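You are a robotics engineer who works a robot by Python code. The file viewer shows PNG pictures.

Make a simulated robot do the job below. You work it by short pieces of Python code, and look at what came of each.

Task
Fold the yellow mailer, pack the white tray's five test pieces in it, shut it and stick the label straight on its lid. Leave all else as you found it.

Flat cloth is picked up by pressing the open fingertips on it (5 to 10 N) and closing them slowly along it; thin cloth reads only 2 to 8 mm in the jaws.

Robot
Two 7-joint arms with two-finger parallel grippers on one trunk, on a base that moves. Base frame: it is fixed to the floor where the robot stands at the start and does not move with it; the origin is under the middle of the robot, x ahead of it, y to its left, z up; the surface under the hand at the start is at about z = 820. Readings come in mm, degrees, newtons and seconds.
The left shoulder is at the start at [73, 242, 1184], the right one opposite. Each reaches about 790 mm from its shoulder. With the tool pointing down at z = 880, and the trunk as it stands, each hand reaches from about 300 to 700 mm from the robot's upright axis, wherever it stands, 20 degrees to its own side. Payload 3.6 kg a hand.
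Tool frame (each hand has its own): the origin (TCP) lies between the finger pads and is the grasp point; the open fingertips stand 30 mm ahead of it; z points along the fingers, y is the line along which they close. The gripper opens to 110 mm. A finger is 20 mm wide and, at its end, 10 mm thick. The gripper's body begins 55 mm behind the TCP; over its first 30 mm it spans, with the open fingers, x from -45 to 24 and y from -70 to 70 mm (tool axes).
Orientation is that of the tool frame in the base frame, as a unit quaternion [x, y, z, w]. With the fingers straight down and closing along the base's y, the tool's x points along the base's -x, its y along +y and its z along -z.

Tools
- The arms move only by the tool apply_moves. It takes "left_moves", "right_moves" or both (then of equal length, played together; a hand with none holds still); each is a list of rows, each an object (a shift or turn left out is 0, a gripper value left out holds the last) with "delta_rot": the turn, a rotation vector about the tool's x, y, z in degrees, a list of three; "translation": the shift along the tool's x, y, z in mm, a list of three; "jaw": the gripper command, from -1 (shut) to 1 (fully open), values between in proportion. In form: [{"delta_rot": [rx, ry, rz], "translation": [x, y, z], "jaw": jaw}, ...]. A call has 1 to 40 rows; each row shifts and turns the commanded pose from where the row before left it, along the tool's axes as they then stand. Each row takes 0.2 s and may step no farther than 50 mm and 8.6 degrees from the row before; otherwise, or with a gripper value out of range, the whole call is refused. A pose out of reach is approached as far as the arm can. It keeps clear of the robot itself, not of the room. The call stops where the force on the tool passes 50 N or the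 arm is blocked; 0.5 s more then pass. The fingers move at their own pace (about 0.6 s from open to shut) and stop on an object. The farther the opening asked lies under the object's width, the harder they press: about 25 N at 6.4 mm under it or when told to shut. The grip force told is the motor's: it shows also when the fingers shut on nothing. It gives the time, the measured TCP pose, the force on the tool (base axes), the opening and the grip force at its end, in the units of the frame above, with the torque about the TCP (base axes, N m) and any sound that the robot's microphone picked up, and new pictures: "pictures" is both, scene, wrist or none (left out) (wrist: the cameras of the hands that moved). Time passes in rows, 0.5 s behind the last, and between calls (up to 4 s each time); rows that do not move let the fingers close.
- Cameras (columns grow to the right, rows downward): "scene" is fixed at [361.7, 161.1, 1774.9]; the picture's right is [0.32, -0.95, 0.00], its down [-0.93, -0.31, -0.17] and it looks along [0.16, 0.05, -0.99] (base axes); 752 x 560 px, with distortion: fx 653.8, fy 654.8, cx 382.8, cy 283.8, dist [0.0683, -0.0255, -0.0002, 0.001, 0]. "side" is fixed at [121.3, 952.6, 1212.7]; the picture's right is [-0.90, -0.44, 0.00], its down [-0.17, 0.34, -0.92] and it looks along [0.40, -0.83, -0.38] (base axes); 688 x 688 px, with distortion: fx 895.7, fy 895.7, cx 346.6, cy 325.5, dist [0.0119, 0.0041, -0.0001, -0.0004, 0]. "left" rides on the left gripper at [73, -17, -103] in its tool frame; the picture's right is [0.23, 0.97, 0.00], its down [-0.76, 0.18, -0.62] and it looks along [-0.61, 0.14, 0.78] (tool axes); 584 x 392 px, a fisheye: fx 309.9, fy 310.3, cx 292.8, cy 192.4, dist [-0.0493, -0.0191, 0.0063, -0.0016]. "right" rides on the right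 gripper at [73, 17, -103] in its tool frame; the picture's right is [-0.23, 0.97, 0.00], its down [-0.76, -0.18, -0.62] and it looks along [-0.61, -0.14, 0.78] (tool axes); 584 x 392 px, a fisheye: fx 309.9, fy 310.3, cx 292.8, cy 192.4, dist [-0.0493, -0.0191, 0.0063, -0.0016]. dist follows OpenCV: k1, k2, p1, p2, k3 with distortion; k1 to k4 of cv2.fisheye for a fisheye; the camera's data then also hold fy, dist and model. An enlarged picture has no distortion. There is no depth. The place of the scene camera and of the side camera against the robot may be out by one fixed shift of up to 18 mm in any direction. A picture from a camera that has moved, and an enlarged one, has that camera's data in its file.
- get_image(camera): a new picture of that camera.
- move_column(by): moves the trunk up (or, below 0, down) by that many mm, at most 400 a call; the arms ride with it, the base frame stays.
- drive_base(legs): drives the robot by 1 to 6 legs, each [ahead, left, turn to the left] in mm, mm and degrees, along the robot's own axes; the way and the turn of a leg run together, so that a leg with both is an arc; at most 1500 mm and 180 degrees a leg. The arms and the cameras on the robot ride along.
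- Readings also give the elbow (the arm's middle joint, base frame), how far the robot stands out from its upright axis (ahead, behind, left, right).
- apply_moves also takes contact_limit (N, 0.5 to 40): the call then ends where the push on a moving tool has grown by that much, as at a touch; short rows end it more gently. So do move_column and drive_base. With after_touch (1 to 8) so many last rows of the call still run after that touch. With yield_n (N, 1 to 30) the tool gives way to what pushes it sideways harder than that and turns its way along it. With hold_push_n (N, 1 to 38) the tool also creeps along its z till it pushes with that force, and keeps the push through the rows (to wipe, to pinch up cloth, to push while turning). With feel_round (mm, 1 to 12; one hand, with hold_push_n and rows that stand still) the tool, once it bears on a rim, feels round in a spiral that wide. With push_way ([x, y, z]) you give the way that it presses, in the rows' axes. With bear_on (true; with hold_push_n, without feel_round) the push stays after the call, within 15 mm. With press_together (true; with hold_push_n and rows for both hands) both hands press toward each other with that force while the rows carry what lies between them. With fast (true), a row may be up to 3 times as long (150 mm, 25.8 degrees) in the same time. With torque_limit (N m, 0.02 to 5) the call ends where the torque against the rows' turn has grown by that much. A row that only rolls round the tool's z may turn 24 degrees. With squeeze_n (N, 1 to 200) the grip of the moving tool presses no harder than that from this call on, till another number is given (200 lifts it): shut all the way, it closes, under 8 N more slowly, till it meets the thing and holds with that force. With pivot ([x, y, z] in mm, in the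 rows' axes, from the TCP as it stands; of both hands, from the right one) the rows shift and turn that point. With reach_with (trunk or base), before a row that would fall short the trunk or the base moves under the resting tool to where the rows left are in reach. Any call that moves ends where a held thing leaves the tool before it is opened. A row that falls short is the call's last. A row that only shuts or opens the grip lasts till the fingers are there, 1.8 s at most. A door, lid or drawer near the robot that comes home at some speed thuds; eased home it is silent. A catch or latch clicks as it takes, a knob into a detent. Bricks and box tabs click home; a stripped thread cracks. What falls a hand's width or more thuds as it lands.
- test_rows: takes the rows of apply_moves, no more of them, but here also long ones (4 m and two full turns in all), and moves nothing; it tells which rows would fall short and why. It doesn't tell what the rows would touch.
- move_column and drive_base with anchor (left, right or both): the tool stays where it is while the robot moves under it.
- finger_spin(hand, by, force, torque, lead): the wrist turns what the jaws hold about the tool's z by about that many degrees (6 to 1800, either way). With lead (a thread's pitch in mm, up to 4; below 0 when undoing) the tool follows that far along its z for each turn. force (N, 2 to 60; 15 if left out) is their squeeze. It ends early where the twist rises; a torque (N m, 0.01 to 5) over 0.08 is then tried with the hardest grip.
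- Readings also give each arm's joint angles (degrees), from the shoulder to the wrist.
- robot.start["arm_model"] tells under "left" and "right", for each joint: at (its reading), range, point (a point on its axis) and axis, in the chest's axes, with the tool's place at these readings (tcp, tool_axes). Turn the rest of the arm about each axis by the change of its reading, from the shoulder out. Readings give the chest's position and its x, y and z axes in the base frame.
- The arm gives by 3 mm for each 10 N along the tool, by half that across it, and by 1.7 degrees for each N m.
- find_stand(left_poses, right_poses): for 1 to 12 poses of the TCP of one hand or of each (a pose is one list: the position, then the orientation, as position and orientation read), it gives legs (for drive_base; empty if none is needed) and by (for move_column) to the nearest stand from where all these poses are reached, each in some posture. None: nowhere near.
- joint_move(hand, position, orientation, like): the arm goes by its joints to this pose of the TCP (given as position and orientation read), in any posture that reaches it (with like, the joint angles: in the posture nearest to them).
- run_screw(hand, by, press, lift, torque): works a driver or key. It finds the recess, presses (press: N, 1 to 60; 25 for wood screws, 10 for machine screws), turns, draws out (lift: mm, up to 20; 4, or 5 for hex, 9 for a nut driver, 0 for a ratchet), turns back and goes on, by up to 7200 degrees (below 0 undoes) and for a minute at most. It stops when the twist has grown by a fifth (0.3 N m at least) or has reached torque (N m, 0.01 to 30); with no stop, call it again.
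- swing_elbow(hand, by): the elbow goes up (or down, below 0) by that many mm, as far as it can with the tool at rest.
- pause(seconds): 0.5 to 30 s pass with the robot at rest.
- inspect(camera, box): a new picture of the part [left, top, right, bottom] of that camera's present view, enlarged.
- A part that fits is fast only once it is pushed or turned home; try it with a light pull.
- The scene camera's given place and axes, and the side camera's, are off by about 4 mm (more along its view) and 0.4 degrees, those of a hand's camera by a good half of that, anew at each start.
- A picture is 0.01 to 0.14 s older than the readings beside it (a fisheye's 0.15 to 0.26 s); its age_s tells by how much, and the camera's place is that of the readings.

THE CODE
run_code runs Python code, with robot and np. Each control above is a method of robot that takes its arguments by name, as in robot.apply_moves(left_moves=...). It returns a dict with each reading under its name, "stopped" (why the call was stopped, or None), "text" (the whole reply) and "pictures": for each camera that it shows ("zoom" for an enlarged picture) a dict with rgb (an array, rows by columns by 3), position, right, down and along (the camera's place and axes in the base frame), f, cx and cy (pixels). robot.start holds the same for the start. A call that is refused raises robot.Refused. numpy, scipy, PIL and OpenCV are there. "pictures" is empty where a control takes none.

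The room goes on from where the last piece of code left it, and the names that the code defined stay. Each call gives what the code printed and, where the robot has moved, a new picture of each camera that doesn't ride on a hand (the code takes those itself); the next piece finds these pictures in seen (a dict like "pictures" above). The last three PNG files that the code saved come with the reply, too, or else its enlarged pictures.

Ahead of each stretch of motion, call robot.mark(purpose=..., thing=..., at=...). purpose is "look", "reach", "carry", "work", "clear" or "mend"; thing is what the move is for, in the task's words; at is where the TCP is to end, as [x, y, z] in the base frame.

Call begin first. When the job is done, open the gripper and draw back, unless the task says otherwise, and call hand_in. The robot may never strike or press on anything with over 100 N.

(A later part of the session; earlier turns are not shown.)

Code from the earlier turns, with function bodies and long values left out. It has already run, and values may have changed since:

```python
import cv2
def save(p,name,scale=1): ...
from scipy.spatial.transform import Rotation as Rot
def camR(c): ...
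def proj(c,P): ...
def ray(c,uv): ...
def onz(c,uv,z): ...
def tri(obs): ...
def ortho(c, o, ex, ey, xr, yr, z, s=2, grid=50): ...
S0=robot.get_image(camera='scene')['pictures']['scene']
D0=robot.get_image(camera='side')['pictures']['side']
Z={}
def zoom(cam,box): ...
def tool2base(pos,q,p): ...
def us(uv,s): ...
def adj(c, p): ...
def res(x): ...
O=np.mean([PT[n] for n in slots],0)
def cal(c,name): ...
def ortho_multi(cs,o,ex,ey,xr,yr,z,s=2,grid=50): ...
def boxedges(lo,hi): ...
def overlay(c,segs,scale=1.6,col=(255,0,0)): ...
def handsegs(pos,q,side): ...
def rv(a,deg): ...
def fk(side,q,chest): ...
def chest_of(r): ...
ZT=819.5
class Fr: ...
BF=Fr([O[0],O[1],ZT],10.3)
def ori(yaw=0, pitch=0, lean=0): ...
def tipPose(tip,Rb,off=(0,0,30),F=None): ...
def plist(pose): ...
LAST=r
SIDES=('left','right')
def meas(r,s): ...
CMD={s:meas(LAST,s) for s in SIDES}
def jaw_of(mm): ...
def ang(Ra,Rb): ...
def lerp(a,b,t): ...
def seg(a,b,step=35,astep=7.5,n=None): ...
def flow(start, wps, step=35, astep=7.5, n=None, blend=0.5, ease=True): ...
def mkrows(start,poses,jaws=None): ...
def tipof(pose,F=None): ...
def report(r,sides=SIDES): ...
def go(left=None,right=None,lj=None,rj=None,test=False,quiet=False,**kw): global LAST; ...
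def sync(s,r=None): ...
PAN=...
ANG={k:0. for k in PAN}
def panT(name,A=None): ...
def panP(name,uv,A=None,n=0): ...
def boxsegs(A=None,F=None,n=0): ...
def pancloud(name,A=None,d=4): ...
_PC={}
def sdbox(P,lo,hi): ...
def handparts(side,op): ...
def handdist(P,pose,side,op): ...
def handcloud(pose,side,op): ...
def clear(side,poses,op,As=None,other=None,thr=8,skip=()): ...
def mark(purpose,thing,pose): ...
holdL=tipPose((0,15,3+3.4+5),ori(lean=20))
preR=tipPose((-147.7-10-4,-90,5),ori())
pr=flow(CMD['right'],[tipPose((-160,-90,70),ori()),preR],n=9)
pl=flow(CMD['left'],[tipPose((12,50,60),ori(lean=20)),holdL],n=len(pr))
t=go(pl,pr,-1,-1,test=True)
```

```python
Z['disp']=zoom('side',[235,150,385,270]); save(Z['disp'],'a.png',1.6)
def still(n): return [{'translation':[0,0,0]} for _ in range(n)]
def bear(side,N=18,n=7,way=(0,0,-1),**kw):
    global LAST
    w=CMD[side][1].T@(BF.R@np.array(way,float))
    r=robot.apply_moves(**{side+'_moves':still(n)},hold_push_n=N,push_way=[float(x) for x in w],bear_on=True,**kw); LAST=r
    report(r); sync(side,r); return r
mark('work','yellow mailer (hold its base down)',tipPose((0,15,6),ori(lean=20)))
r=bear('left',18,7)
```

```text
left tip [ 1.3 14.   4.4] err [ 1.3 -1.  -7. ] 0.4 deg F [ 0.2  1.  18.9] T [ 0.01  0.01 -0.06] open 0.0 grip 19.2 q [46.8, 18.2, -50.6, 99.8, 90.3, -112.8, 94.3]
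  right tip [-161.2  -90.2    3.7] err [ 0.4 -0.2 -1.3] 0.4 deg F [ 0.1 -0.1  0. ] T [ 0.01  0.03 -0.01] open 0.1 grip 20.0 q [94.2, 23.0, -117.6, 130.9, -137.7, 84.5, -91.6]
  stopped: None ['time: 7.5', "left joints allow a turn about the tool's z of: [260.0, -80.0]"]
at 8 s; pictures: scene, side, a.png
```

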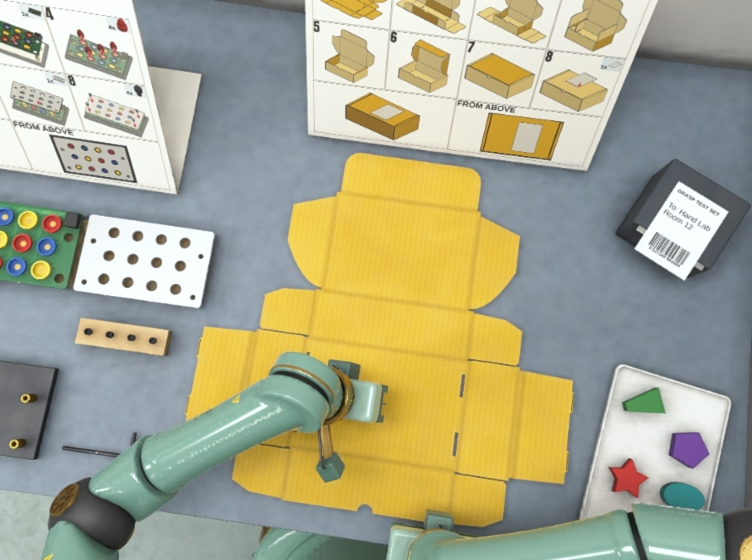

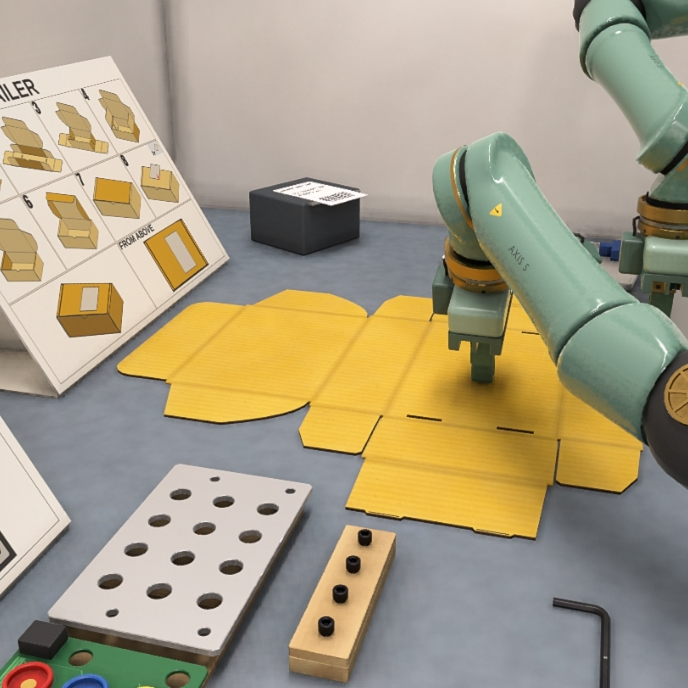

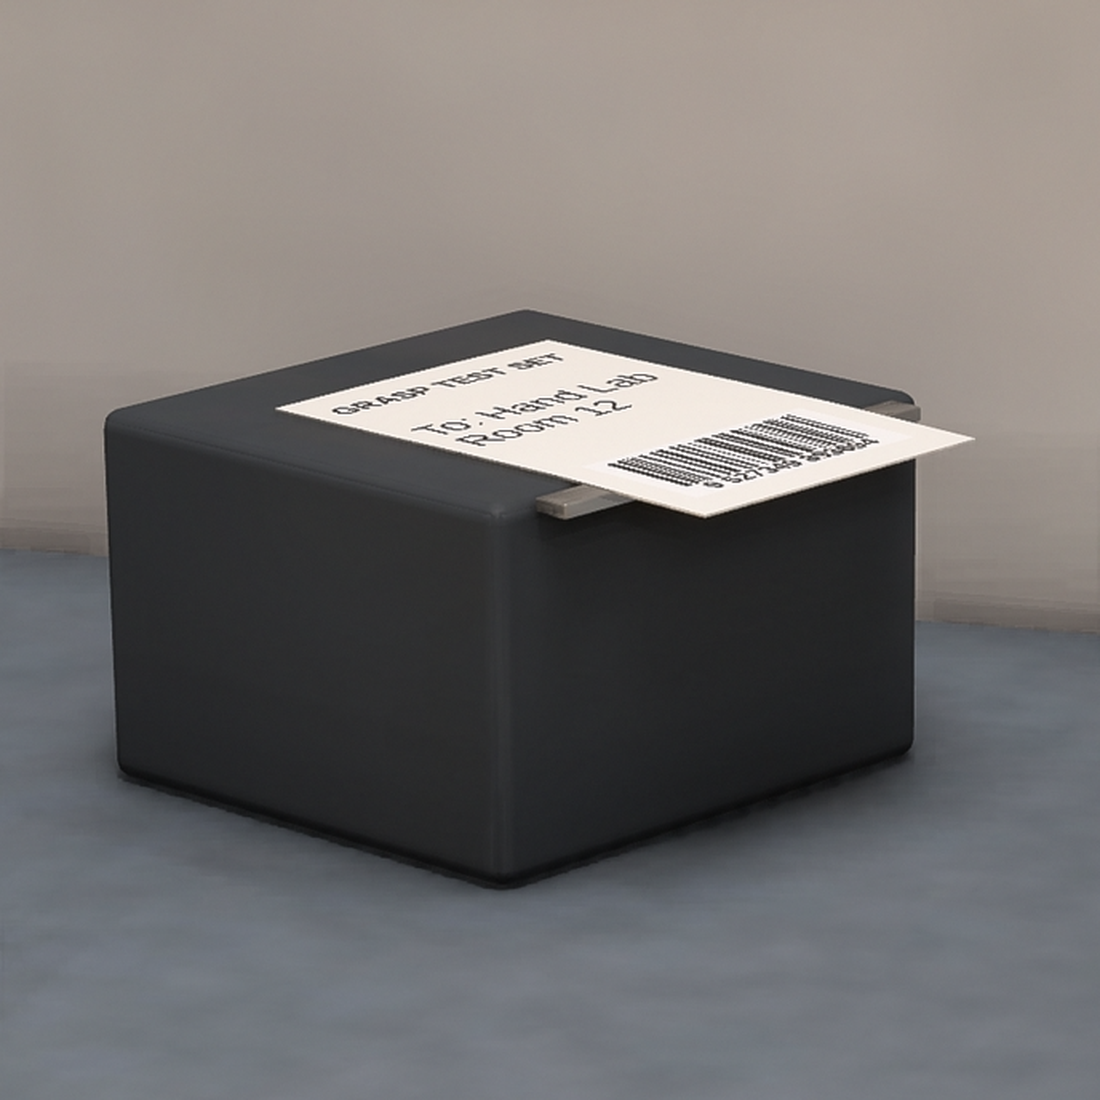

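```python
def shift(pose,d,F=None): return pose[0]+(F or BF).R@np.array(d,float), pose[1]
def line(side,d,n): return [shift(CMD[side],np.array(d,float)*(i+1)/n) for i in range(n)]
mark('reach','front wall of the mailer',tipPose((-158,-90,0),ori()))
r=go(None,line('right',(1.0,0,-7),14),contact_limit=2)
```

```text
right tip [-161.6  -90.3    0.5] err [0. 0. 0.] 0.0 deg F [-0.5  0.3  0.6] T [ 0.02 -0.    0.  ] open 0.1 grip 19.8 q [93.8, 23.0, -117.9, 130.6, -138.2, 84.2, -91.5]
  stopped: stopped in row 13 (right hand): the force on the tool changed by as much as was asked; the commanded pose now lies on the row's line, as far along as the tool got ['time: 10.6', "right joints allow a turn about the tool's z of: [290.0, -110.0]", "stopped in row 13 (right hand): the force on the tool changed by as much as was asked; the commanded pose now lies on the row's line, as far along as the tool got"]
at 11 s; pictures: scene, side
```

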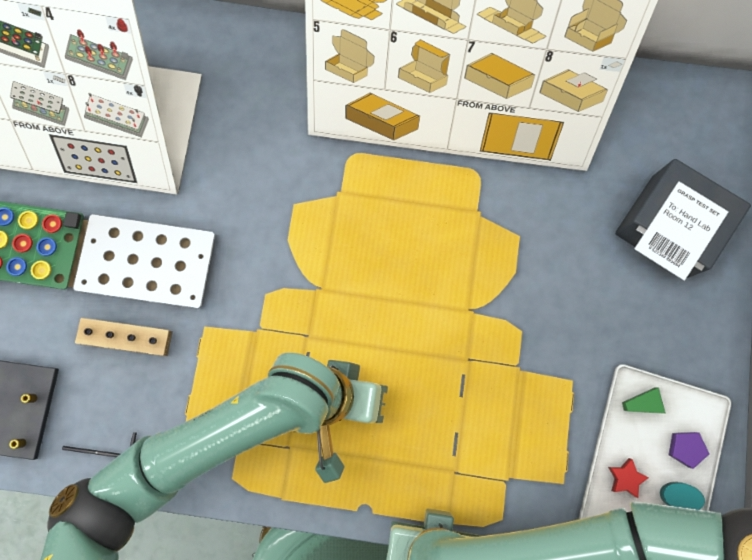

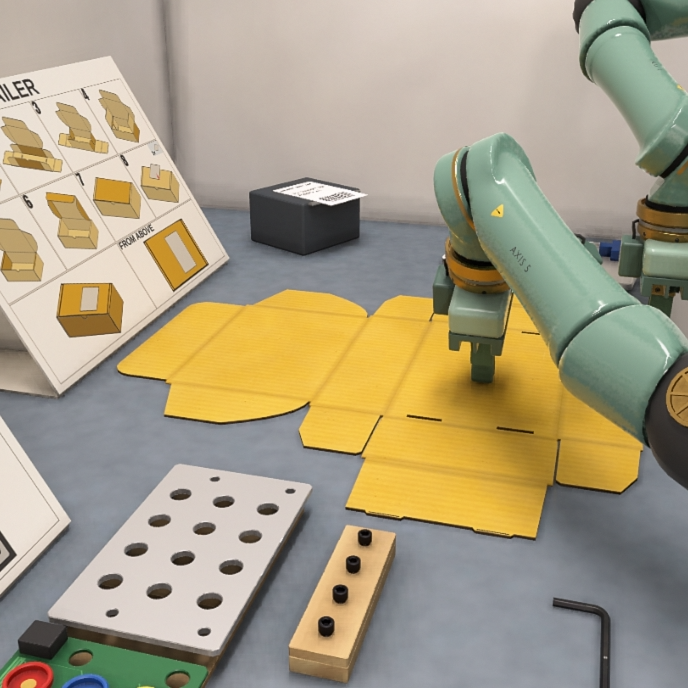

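```python
ZT=820.0; BF=Fr([O[0],O[1],ZT],10.3)
r=go(None,line('right',(7,0,0.0),14),contact_limit=4)
report(r)
```

```text
right tip [-157.7  -90.1    0.4] err [0. 0. 0.] 0.0 deg F [ 0.2 -0.1  0.4] T [-0.01  0.02  0.  ] open 0.1 grip 19.6 q [94.0, 23.0, -117.8, 129.9, -137.6, 83.9, -92.2]
  stopped: stopped in row 12 (right hand): the force on the tool changed by as much as was asked; the commanded pose now lies on the row's line, as far along as the tool got ['time: 13.5', "right joints allow a turn about the tool's z of: [290.0, -110.0]", "stopped in row 12 (right hand): the force on the tool changed by as much as was asked; the commanded pose now lies on the row's line, as far along as the tool got"]
  left tip [ 1.2 13.8  4.1] err [-0.2  0.   0.1] 0.5 deg F [ 0.5  1.7 17. ] T [ 0.01  0.01 -0.02] open 0.0 grip 19.1 q [46.6, 18.3, -50.4, 100.1, 90.0, -112.4, 94.1]
  right tip [-157.7  -90.1    0.4] err [0. 0. 0.] 0.0 deg F [ 0.2 -0.1  0.4] T [-0.01  0.02  0.  ] open 0.1 grip 19.6 q [94.0, 23.0, -117.8, 129.9, -137.6, 83.9, -92.2]
  stopped: stopped in row 12 (right hand): the force on the tool changed by as much as was asked; the commanded pose now lies on the row's line, as far along as the tool got ['time: 13.5', "right joints allow a turn about the tool's z of: [290.0, -110.0]", "stopped in row 12 (right hand): the force on the tool changed by as much as was asked; the commanded pose now lies on the row's line, as far along as the tool got"]
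at 14 s; pictures: scene, side
```

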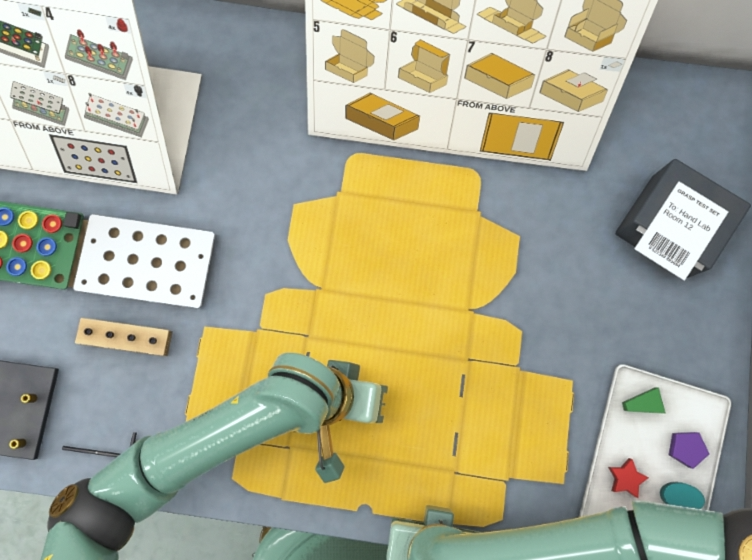

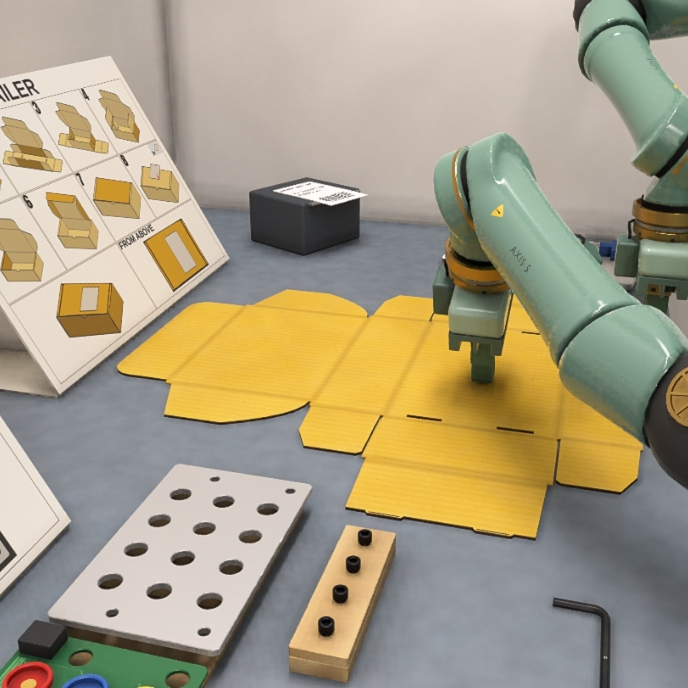

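```python
def arcF(th,rad,v=-90):
    t=np.radians(th-0.9)
    return tipPose((-76.5-rad*np.cos(t)-10,v,1.5+rad*np.sin(t)),ori())
base0=CMD['right']; d0=base0[0]-arcF(0,71.2)[0]
def rel(p): return p[0]+d0, base0[1]
mark('work','front wall of the mailer',arcF(70,69))
r=go(None,[rel(arcF(0,70.4)),rel(arcF(0,69.6))])
F=np.array(r['right_ft_force'])@BF.R
if 3.5<-F[0]<14:
    ths=[2,5,9,14,20,27,34,41,48,55,62,67,70]
    r=go(None,[rel(arcF(t,69.6-0.9*min(1,t/40))) for t in ths],pictures='wrist')
    save(r['pictures']['right'],'a.png',2)
```

```text
right tip [-157.5  -90.1    0.4] err [-1.3  0.  -0. ] 0.3 deg F [-3.8 -0.7  1.8] T [-0.01  0.13 -0.01] open 0.1 grip 20.2 q [94.0, 23.0, -117.7, 129.7, -137.2, 83.8, -92.6]
  stopped: None ['time: 14.2', "right joints allow a turn about the tool's z of: [290.0, -110.0]"]
  right tip [-109.2  -88.1   65.2] err [ 1.9  2.1 -0.5] 0.1 deg F [ 0.5 -0.2 -0.3] T [ 0.01 -0.    0.03] open 0.1 grip 19.7 q [103.1, 26.1, -111.0, 126.7, -123.3, 85.9, -103.8]
  stopped: None ['time: 17.1', "right joints allow a turn about the tool's z of: [310.0, -80.0]"]
at 17 s; pictures: scene, side, a.png
```

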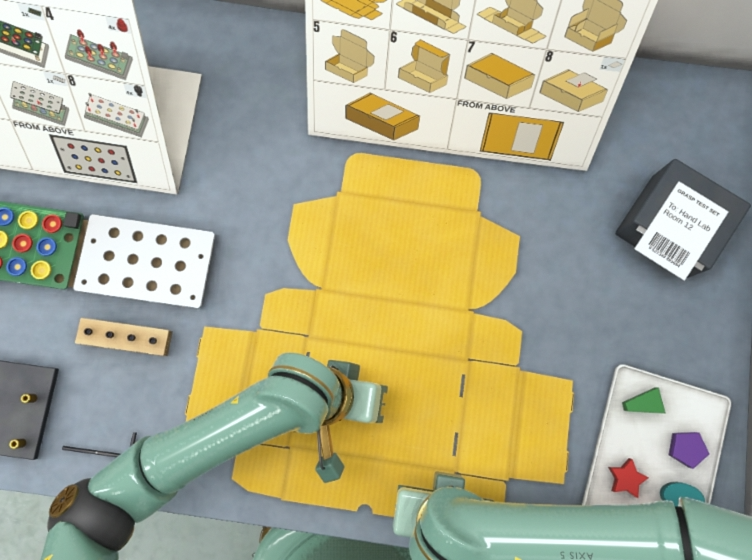

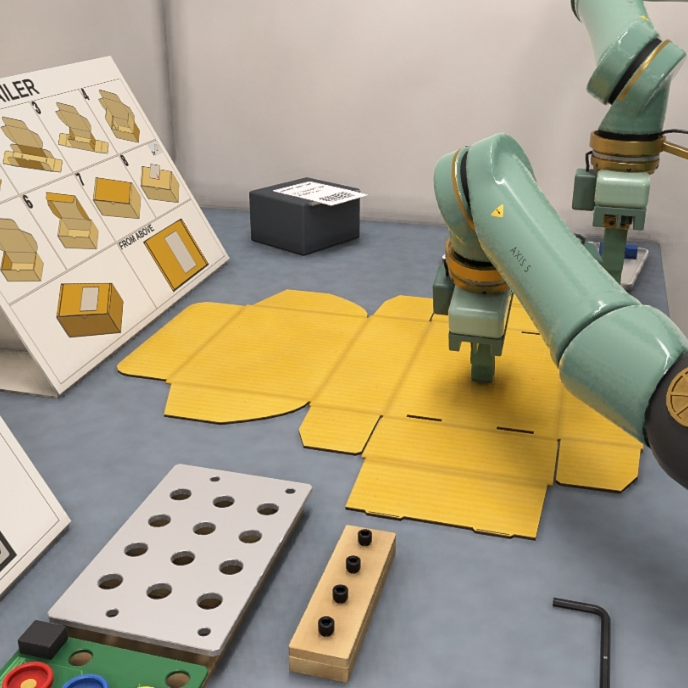

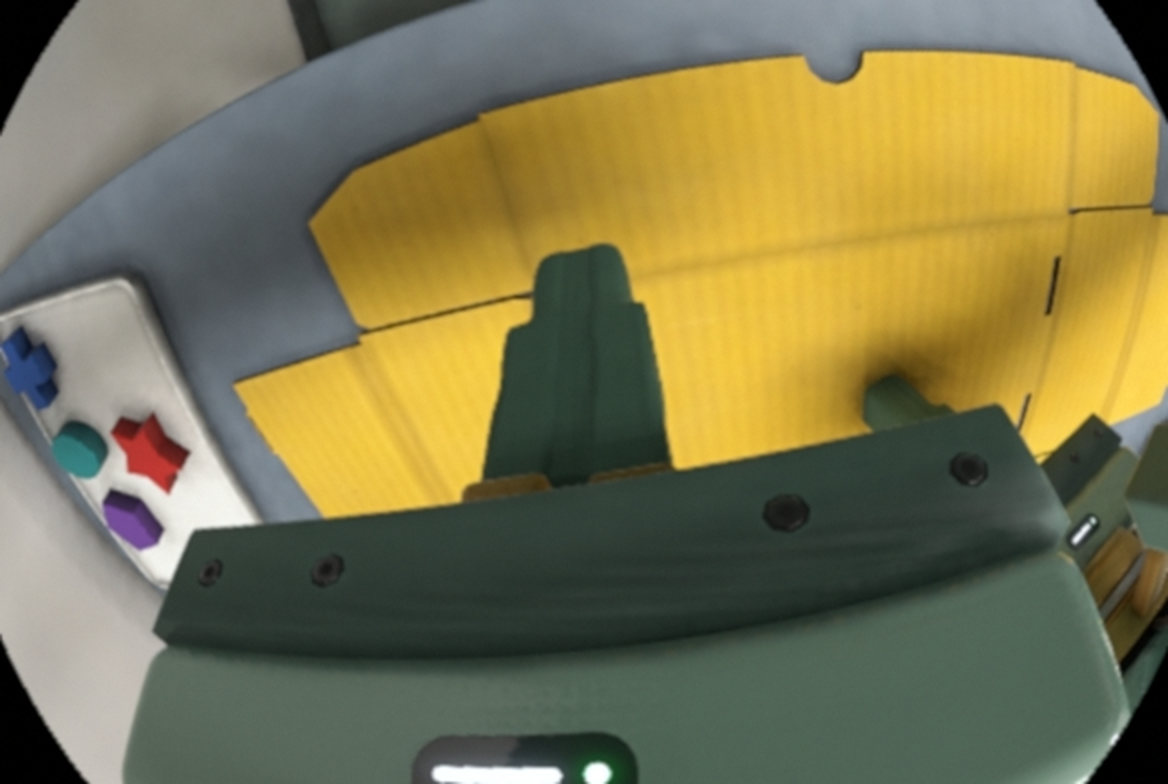

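```python
def look(cam,P,half,A=None,scale=1.6,name='a.png',ov=True,n=1.5):
    c0=cal({'scene':S0,'side':D0}[cam],cam); uv=proj(c0,BF.P(P))[0]; H,W=c0['rgb'].shape[:2]
    hy=half*H/W
    box=[max(0,uv[0]-half),max(0,uv[1]-hy),min(W,uv[0]+half),min(H,uv[1]+hy)]
    z=cal(zoom(cam,box),cam)
    overlay(z,boxsegs(A,n=n) if ov else [],scale).save(name); return z
z=look('side',(-110,150,0),70,name='a.png')
z=look('scene',(-100,90,0),110,name='b.png')
```

```text
at 17 s; pictures: a.png, b.png
```

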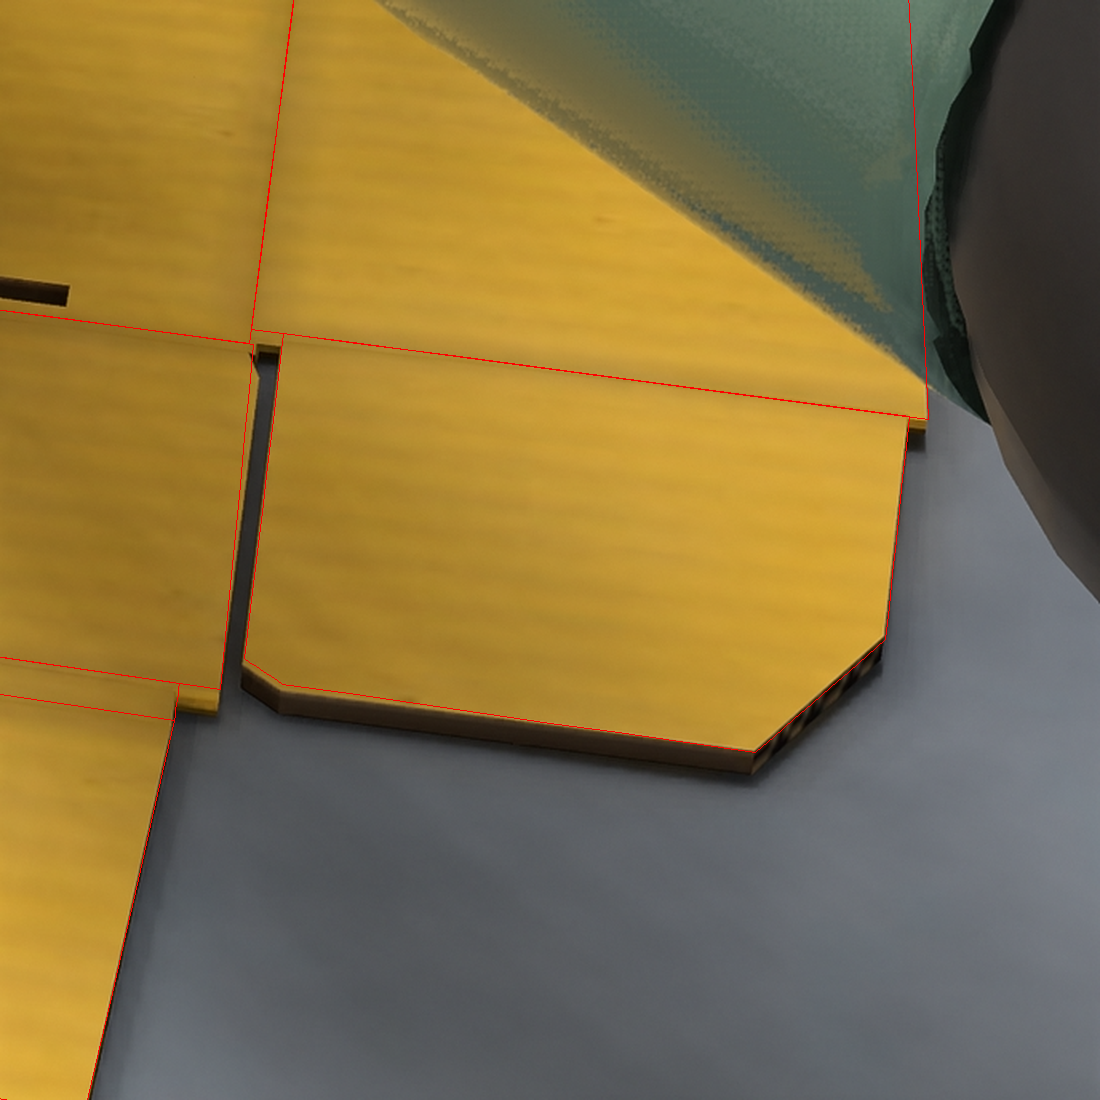

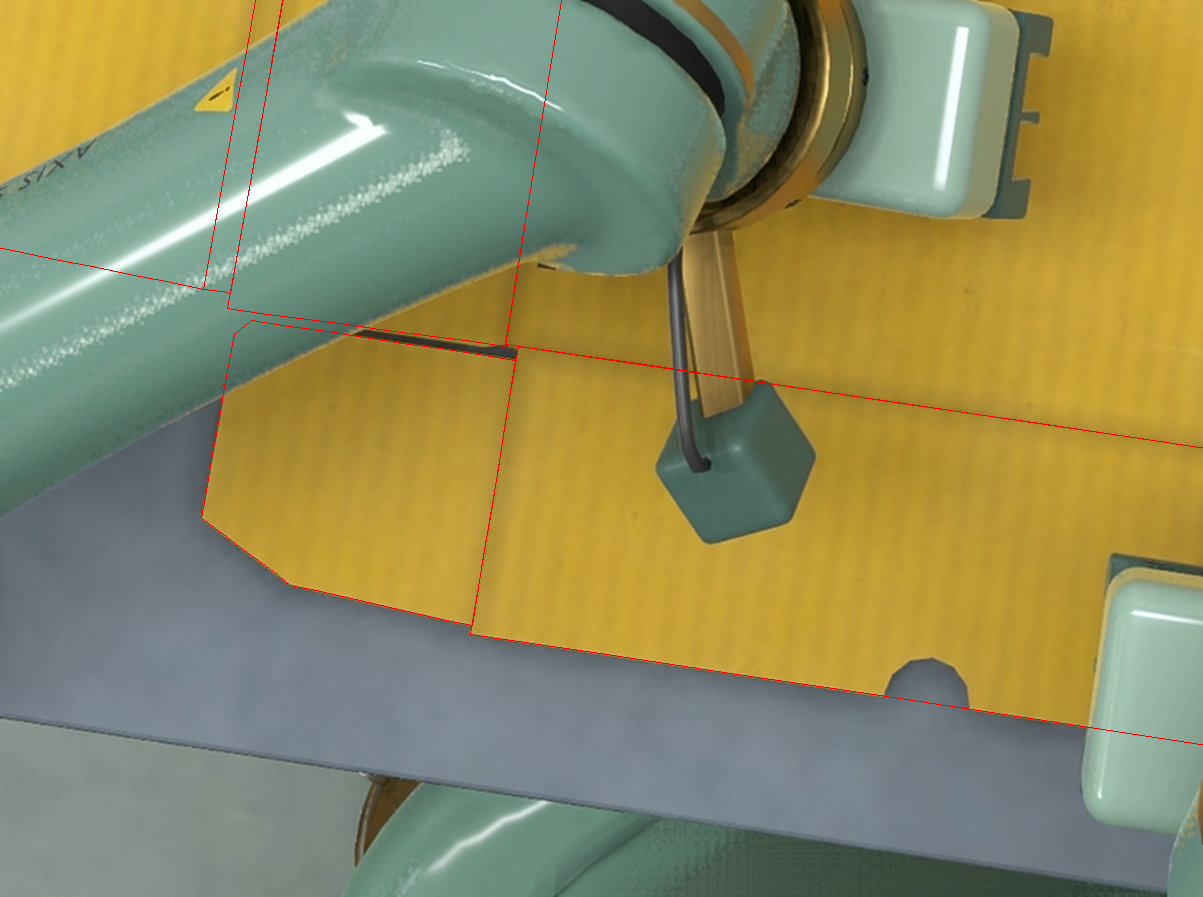

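```python
OPN=70
def padF(th,rad,v=-65,pitch=4,op=OPN,lean=0,dw=0):
    t=np.radians(th)
    return tipPose((-76.5-rad*np.cos(t),v,1.0+dw+rad*np.sin(t)),ori(yaw=90,pitch=pitch,lean=lean),off=(0,op/2,30))
pre=shift(padF(0,74.5),(0,0,3))
p1=flow(CMD['right'],[shift(pre,(0,0,30)),pre])
arc=[padF(t,71) for t in range(0,121,8)]
go(None,p1+arc,None,jaw_of(OPN),test=True)
clear('right',p1,list(np.linspace(0,70,5))+[70]*30,other=(CMD['left'],0))
clear('right',arc,70,other=(CMD['left'],0),skip=('front',))
for i in range(0,len(arc),2): clear('right',arc[i:i+1],70,other=(CMD['left'],0),skip=list(PAN))
```

```text
test 30 rows: right hand would fall short: row 22, 23, 24, 25, 26, 27, 28, 29, 30 (row 22: joint 3, 7 at its end (1 is at the shoulder); short by 11.0 mm and 0.0 degrees; another posture of the arm reaches the last pose; with reach_with the robot looks for a place from which the rows are in reach)
clear right {'hand': (45.7, 12), ('base', 'f-'): (6.2, 13), ('front', 'f+'): (2.6, 13), ('front', 'f-'): (6.0, 13), 'table': (3.3, 13)}
clear right {('base', 'f-'): (3.0, 0), 'table': (0.3, 0), 'hand': (27.6, 15)}
clear right {'table': (0.3, 0), 'hand': (45.5, 0)}
clear right {'hand': (45.5, 0)}
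clear right {'hand': (45.4, 0)}
clear right {'hand': (46.6, 0)}
clear right {'hand': (43.8, 0)}
clear right {'hand': (34.3, 0)}
clear right {'hand': (31.5, 0)}
clear right {'hand': (29.2, 0)}
at 17 s; pictures: scene, side
```

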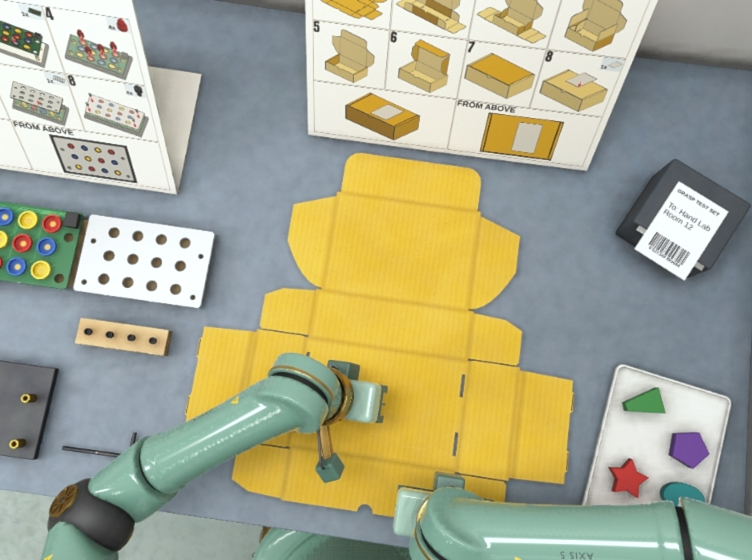

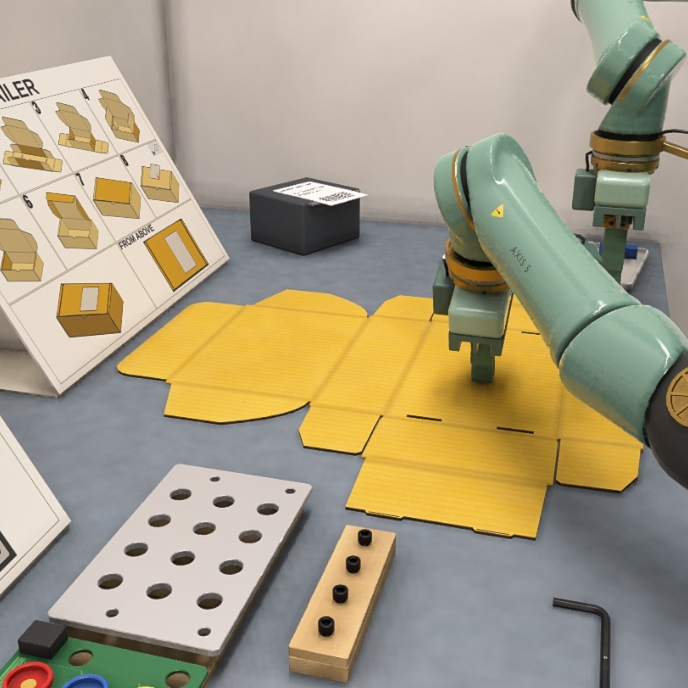

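```python
pre=tipPose((-160.2,-85,3),ori())
mark('mend','front wall of the mailer',pre)
sync('right')
p1=flow(CMD['right'],[tipPose((-158,-85,35),ori()),pre],step=30)
r=go(None,p1)
r=go(None,line('right',(0.5,0,-6),10),contact_limit=2)
r=bear('left',28,3)
```

```text
right tip [-161.6  -86.8    2. ] err [-1.5 -1.8 -1. ] 0.3 deg F [0.2 0.3 0.5] T [-0.01  0.    0.01] open 0.1 grip 19.7 q [94.6, 22.1, -118.2, 130.5, -137.3, 83.6, -91.2]
  stopped: None ['time: 18.5', "right joints allow a turn about the tool's z of: [290.0, -110.0]"]
  right tip [-161.8  -86.9    0.4] err [0. 0. 0.] 0.0 deg F [-0.5 -0.4  0.5] T [-0.01 -0.05  0.  ] open 0.1 grip 20.0 q [94.4, 22.0, -118.4, 130.3, -137.6, 83.5, -91.1]
  stopped: stopped in row 7 (right hand): the force on the tool changed by as much as was asked; the commanded pose now lies on the row's line, as far along as the tool got ['time: 20.4', "right joints allow a turn about the tool's z of: [290.0, -110.0]", "stopped in row 7 (right hand): the force on the tool changed by as much as was asked; the commanded pose now lies on the row's line, as far along as the tool got"]
  left tip [ 1.4 13.9  3.6] err [-0.2  0.1 -0.4] 0.7 deg F [-0.2  2.9 27.9] T [ 0.01  0.04 -0.01] open 0.0 grip 19.3 q [46.4, 18.3, -50.3, 100.0, 89.7, -112.0, 93.6]
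  right tip [-161.7  -86.5    0.6] err [0.1 0.4 0.2] 0.0 deg F [-0.1  0.2 -0.6] T [ 0.   -0.04 -0.03] open 0.1 grip 19.7 q [94.3, 22.0, -118.4, 130.2, -137.5, 83.4, -91.2]
  stopped: None ['time: 21.1', "left joints allow a turn about the tool's z of: [260.0, -80.0]"]
at 21 s; pictures: scene, side
```

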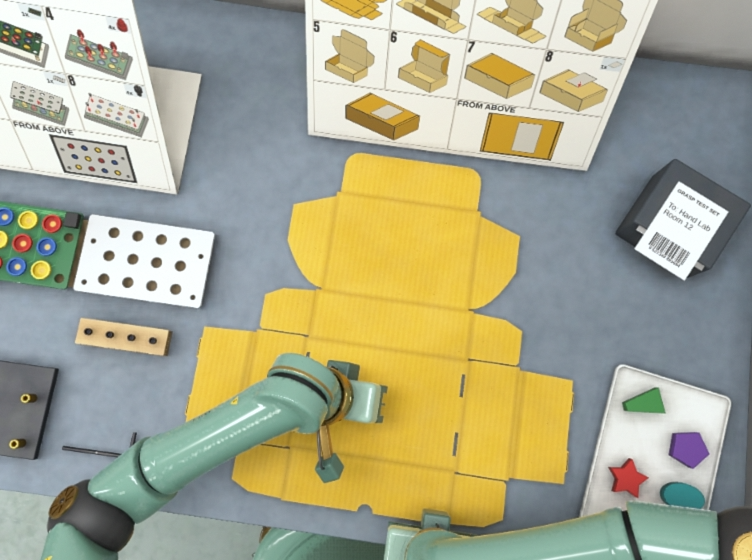

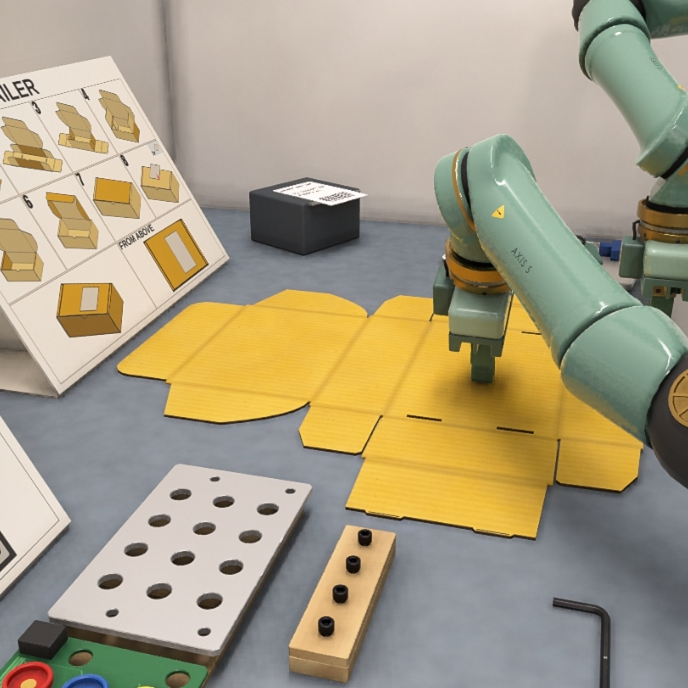

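```python
def wayof(side,d): return [float(x) for x in CMD[side][1].T@(BF.R@(np.array(d,float)/np.linalg.norm(d)))]
mark('work','front wall of the mailer',tipPose((-157,-86,8),ori()))
c=CMD['right']
path=[shift(c,(1.5,0,0)),shift(c,(3,0,0))]+[shift(c,(3,0,0))]*4+[shift(c,(3,0,h)) for h in (1,2.5,4.5,7,7,7)]
r=go(None,path,hold_push_n=9,push_way=wayof('right',(1,0,0)),bear_on=True,pictures='wrist')
report(r,['left'])
save(r['pictures']['right'],'a.png',2)
z=look('side',(-110,150,0),70,name='b.png')
```

```text
right tip [-156.5  -87.     6.4] err [0. 0. 0.] 0.0 deg F [-7.1 -2.4 -0.9] T [-0.09  0.23  0.01] open 0.1 grip 19.5 q [95.5, 22.5, -117.4, 129.3, -134.3, 83.1, -93.7]
  stopped: None ['time: 23.7', "right joints allow a turn about the tool's z of: [290.0, -110.0]"]
  left tip [ 1.8 13.9  3.6] err [0.4 0.  0. ] 0.2 deg F [ 1.9  1.2 26.6] T [-0.02  0.    0.05] open 0.0 grip 19.8 q [46.4, 18.3, -50.2, 99.9, 89.5, -111.9, 93.5]
  stopped: None ['time: 23.7', "right joints allow a turn about the tool's z of: [290.0, -110.0]"]
at 24 s; pictures: scene, side, a.png, b.png
```

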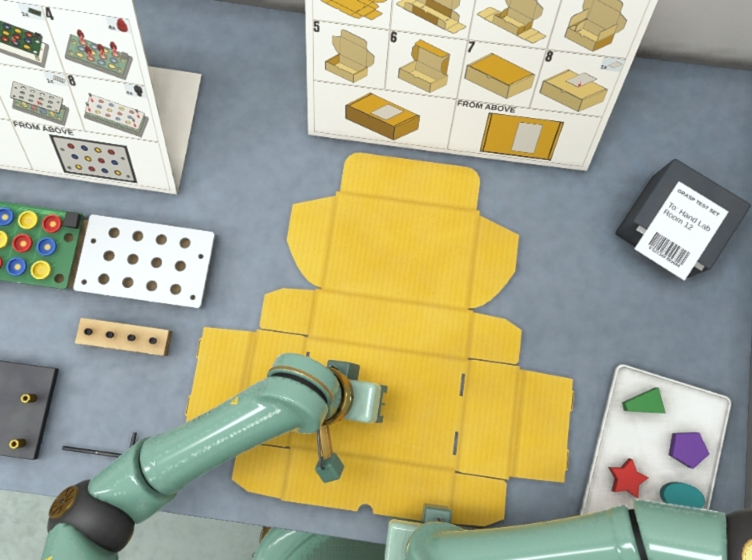

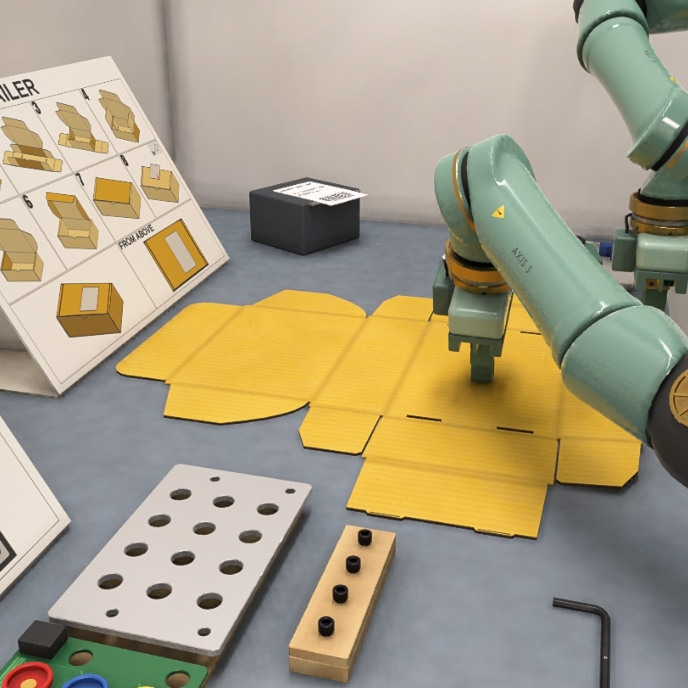

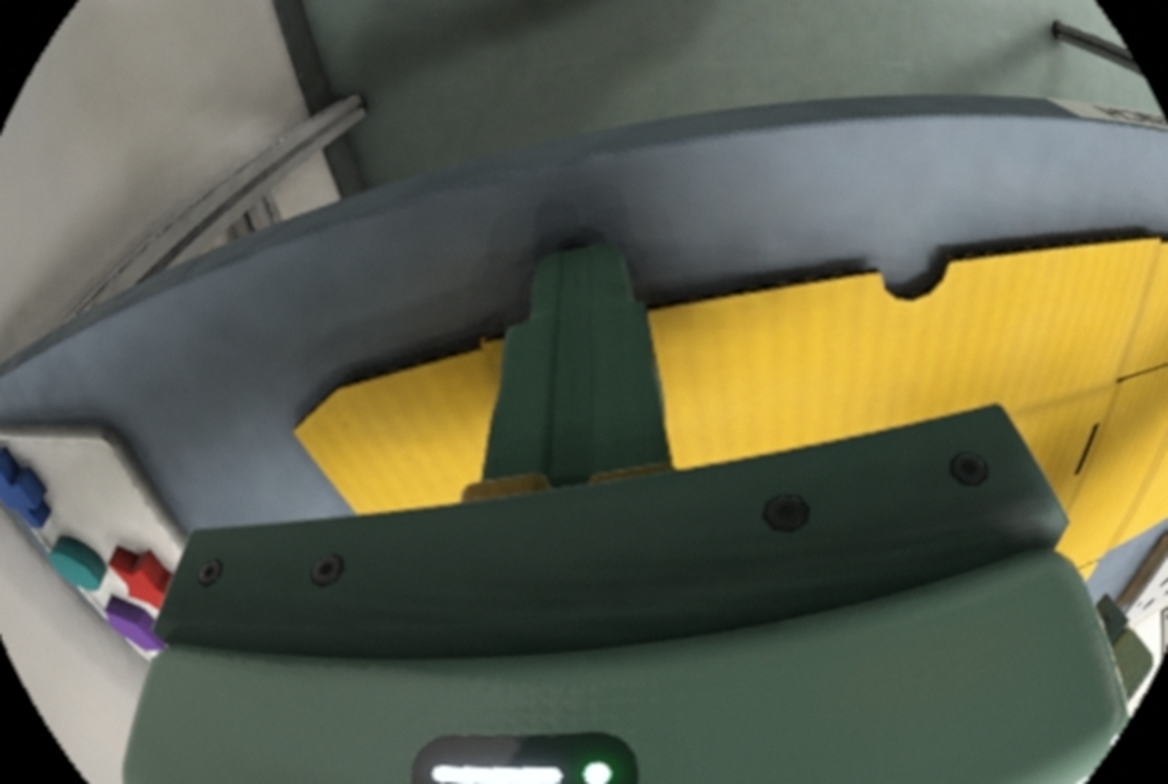

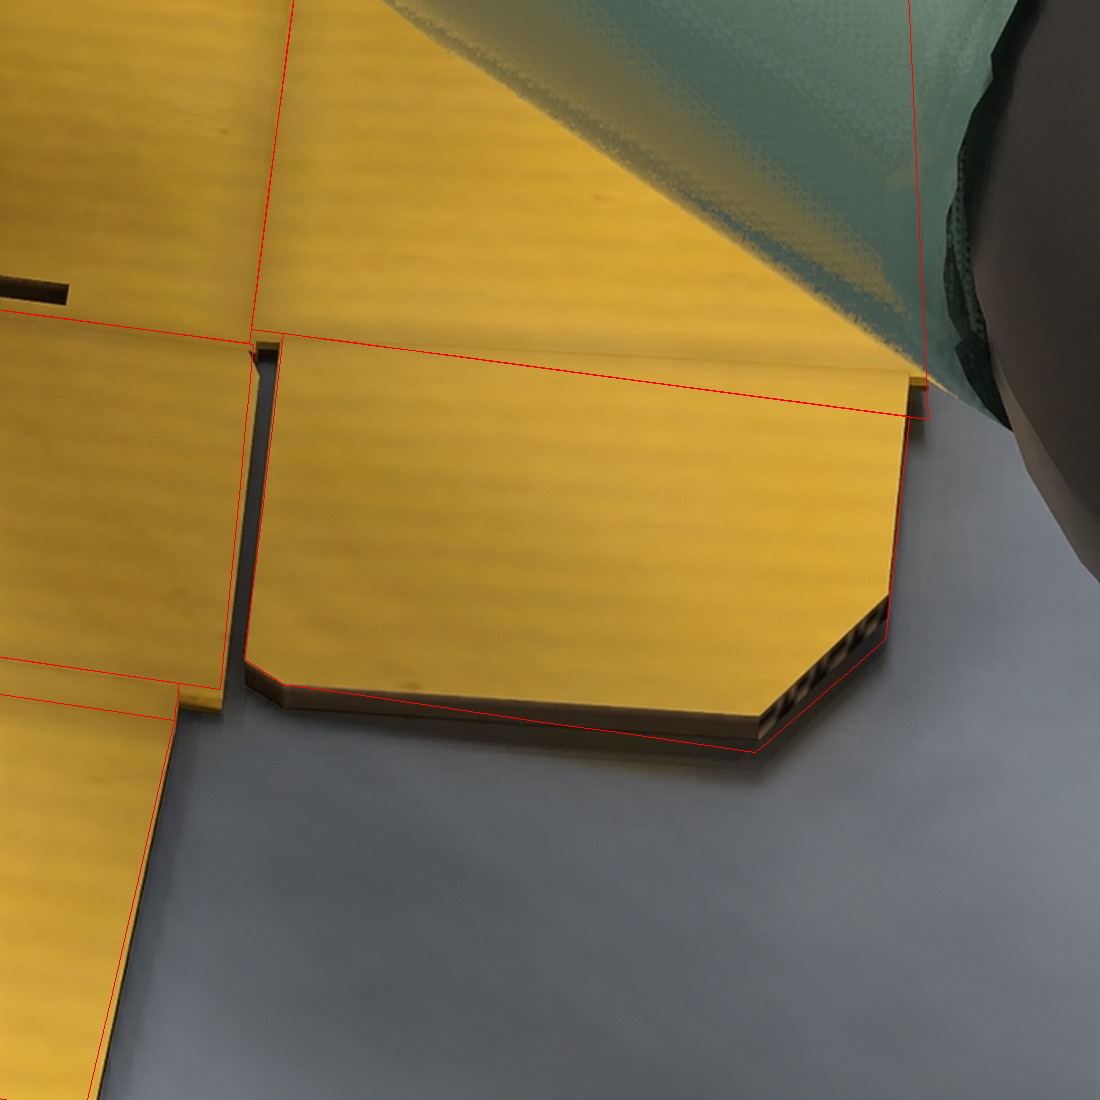

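```python
def arcrel(side,t0,ths,rad,plane=(1,0)):
    # finger on a flap's edge; plane = inward direction (u,v)
    c=CMD[side]; out=[]
    for t in ths:
        a,b=np.radians(t0),np.radians(t)
        h=rad*(np.cos(a)-np.cos(b))
        out.append(shift(c,(h*plane[0],h*plane[1],rad*(np.sin(b)-np.sin(a)))))
    return out
def radial(th,plane=(1,0)):
    t=np.radians(th); return (np.cos(t)*plane[0],np.cos(t)*plane[1],-np.sin(t))
mark('work','front wall of the mailer',tipPose((-144,-86,41),ori()))
r=go(None,arcrel('right',4,[7,11,16,21,26,31,35,35,35],71),hold_push_n=6,push_way=wayof('right',radial(20)),bear_on=True)
report(r,['left'])
A=dict(ANG,front=35)
z=look('side',(-110,150,20),80,A,name='b.png')
```

```text
right tip [-128.4  -86.4   39.4] err [0. 0. 0.] 0.0 deg F [0.3 0.1 0.2] T [ 0.   -0.04 -0.01] open 0.1 grip 19.2 q [100.3, 24.2, -114.0, 127.9, -127.7, 83.9, -99.2]
  stopped: None ['time: 25.8', "right joints allow a turn about the tool's z of: [300.0, -90.0]"]
  left tip [ 1.9 13.8  3.6] err [ 0.6 -0.   0. ] 0.3 deg F [ 0.4  1.6 27.5] T [-0.01  0.01  0.01] open 0.0 grip 19.5 q [46.4, 18.3, -50.2, 99.9, 89.6, -112.0, 93.6]
  stopped: None ['time: 25.8', "right joints allow a turn about the tool's z of: [300.0, -90.0]"]
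at 26 s; pictures: scene, side, b.png
```

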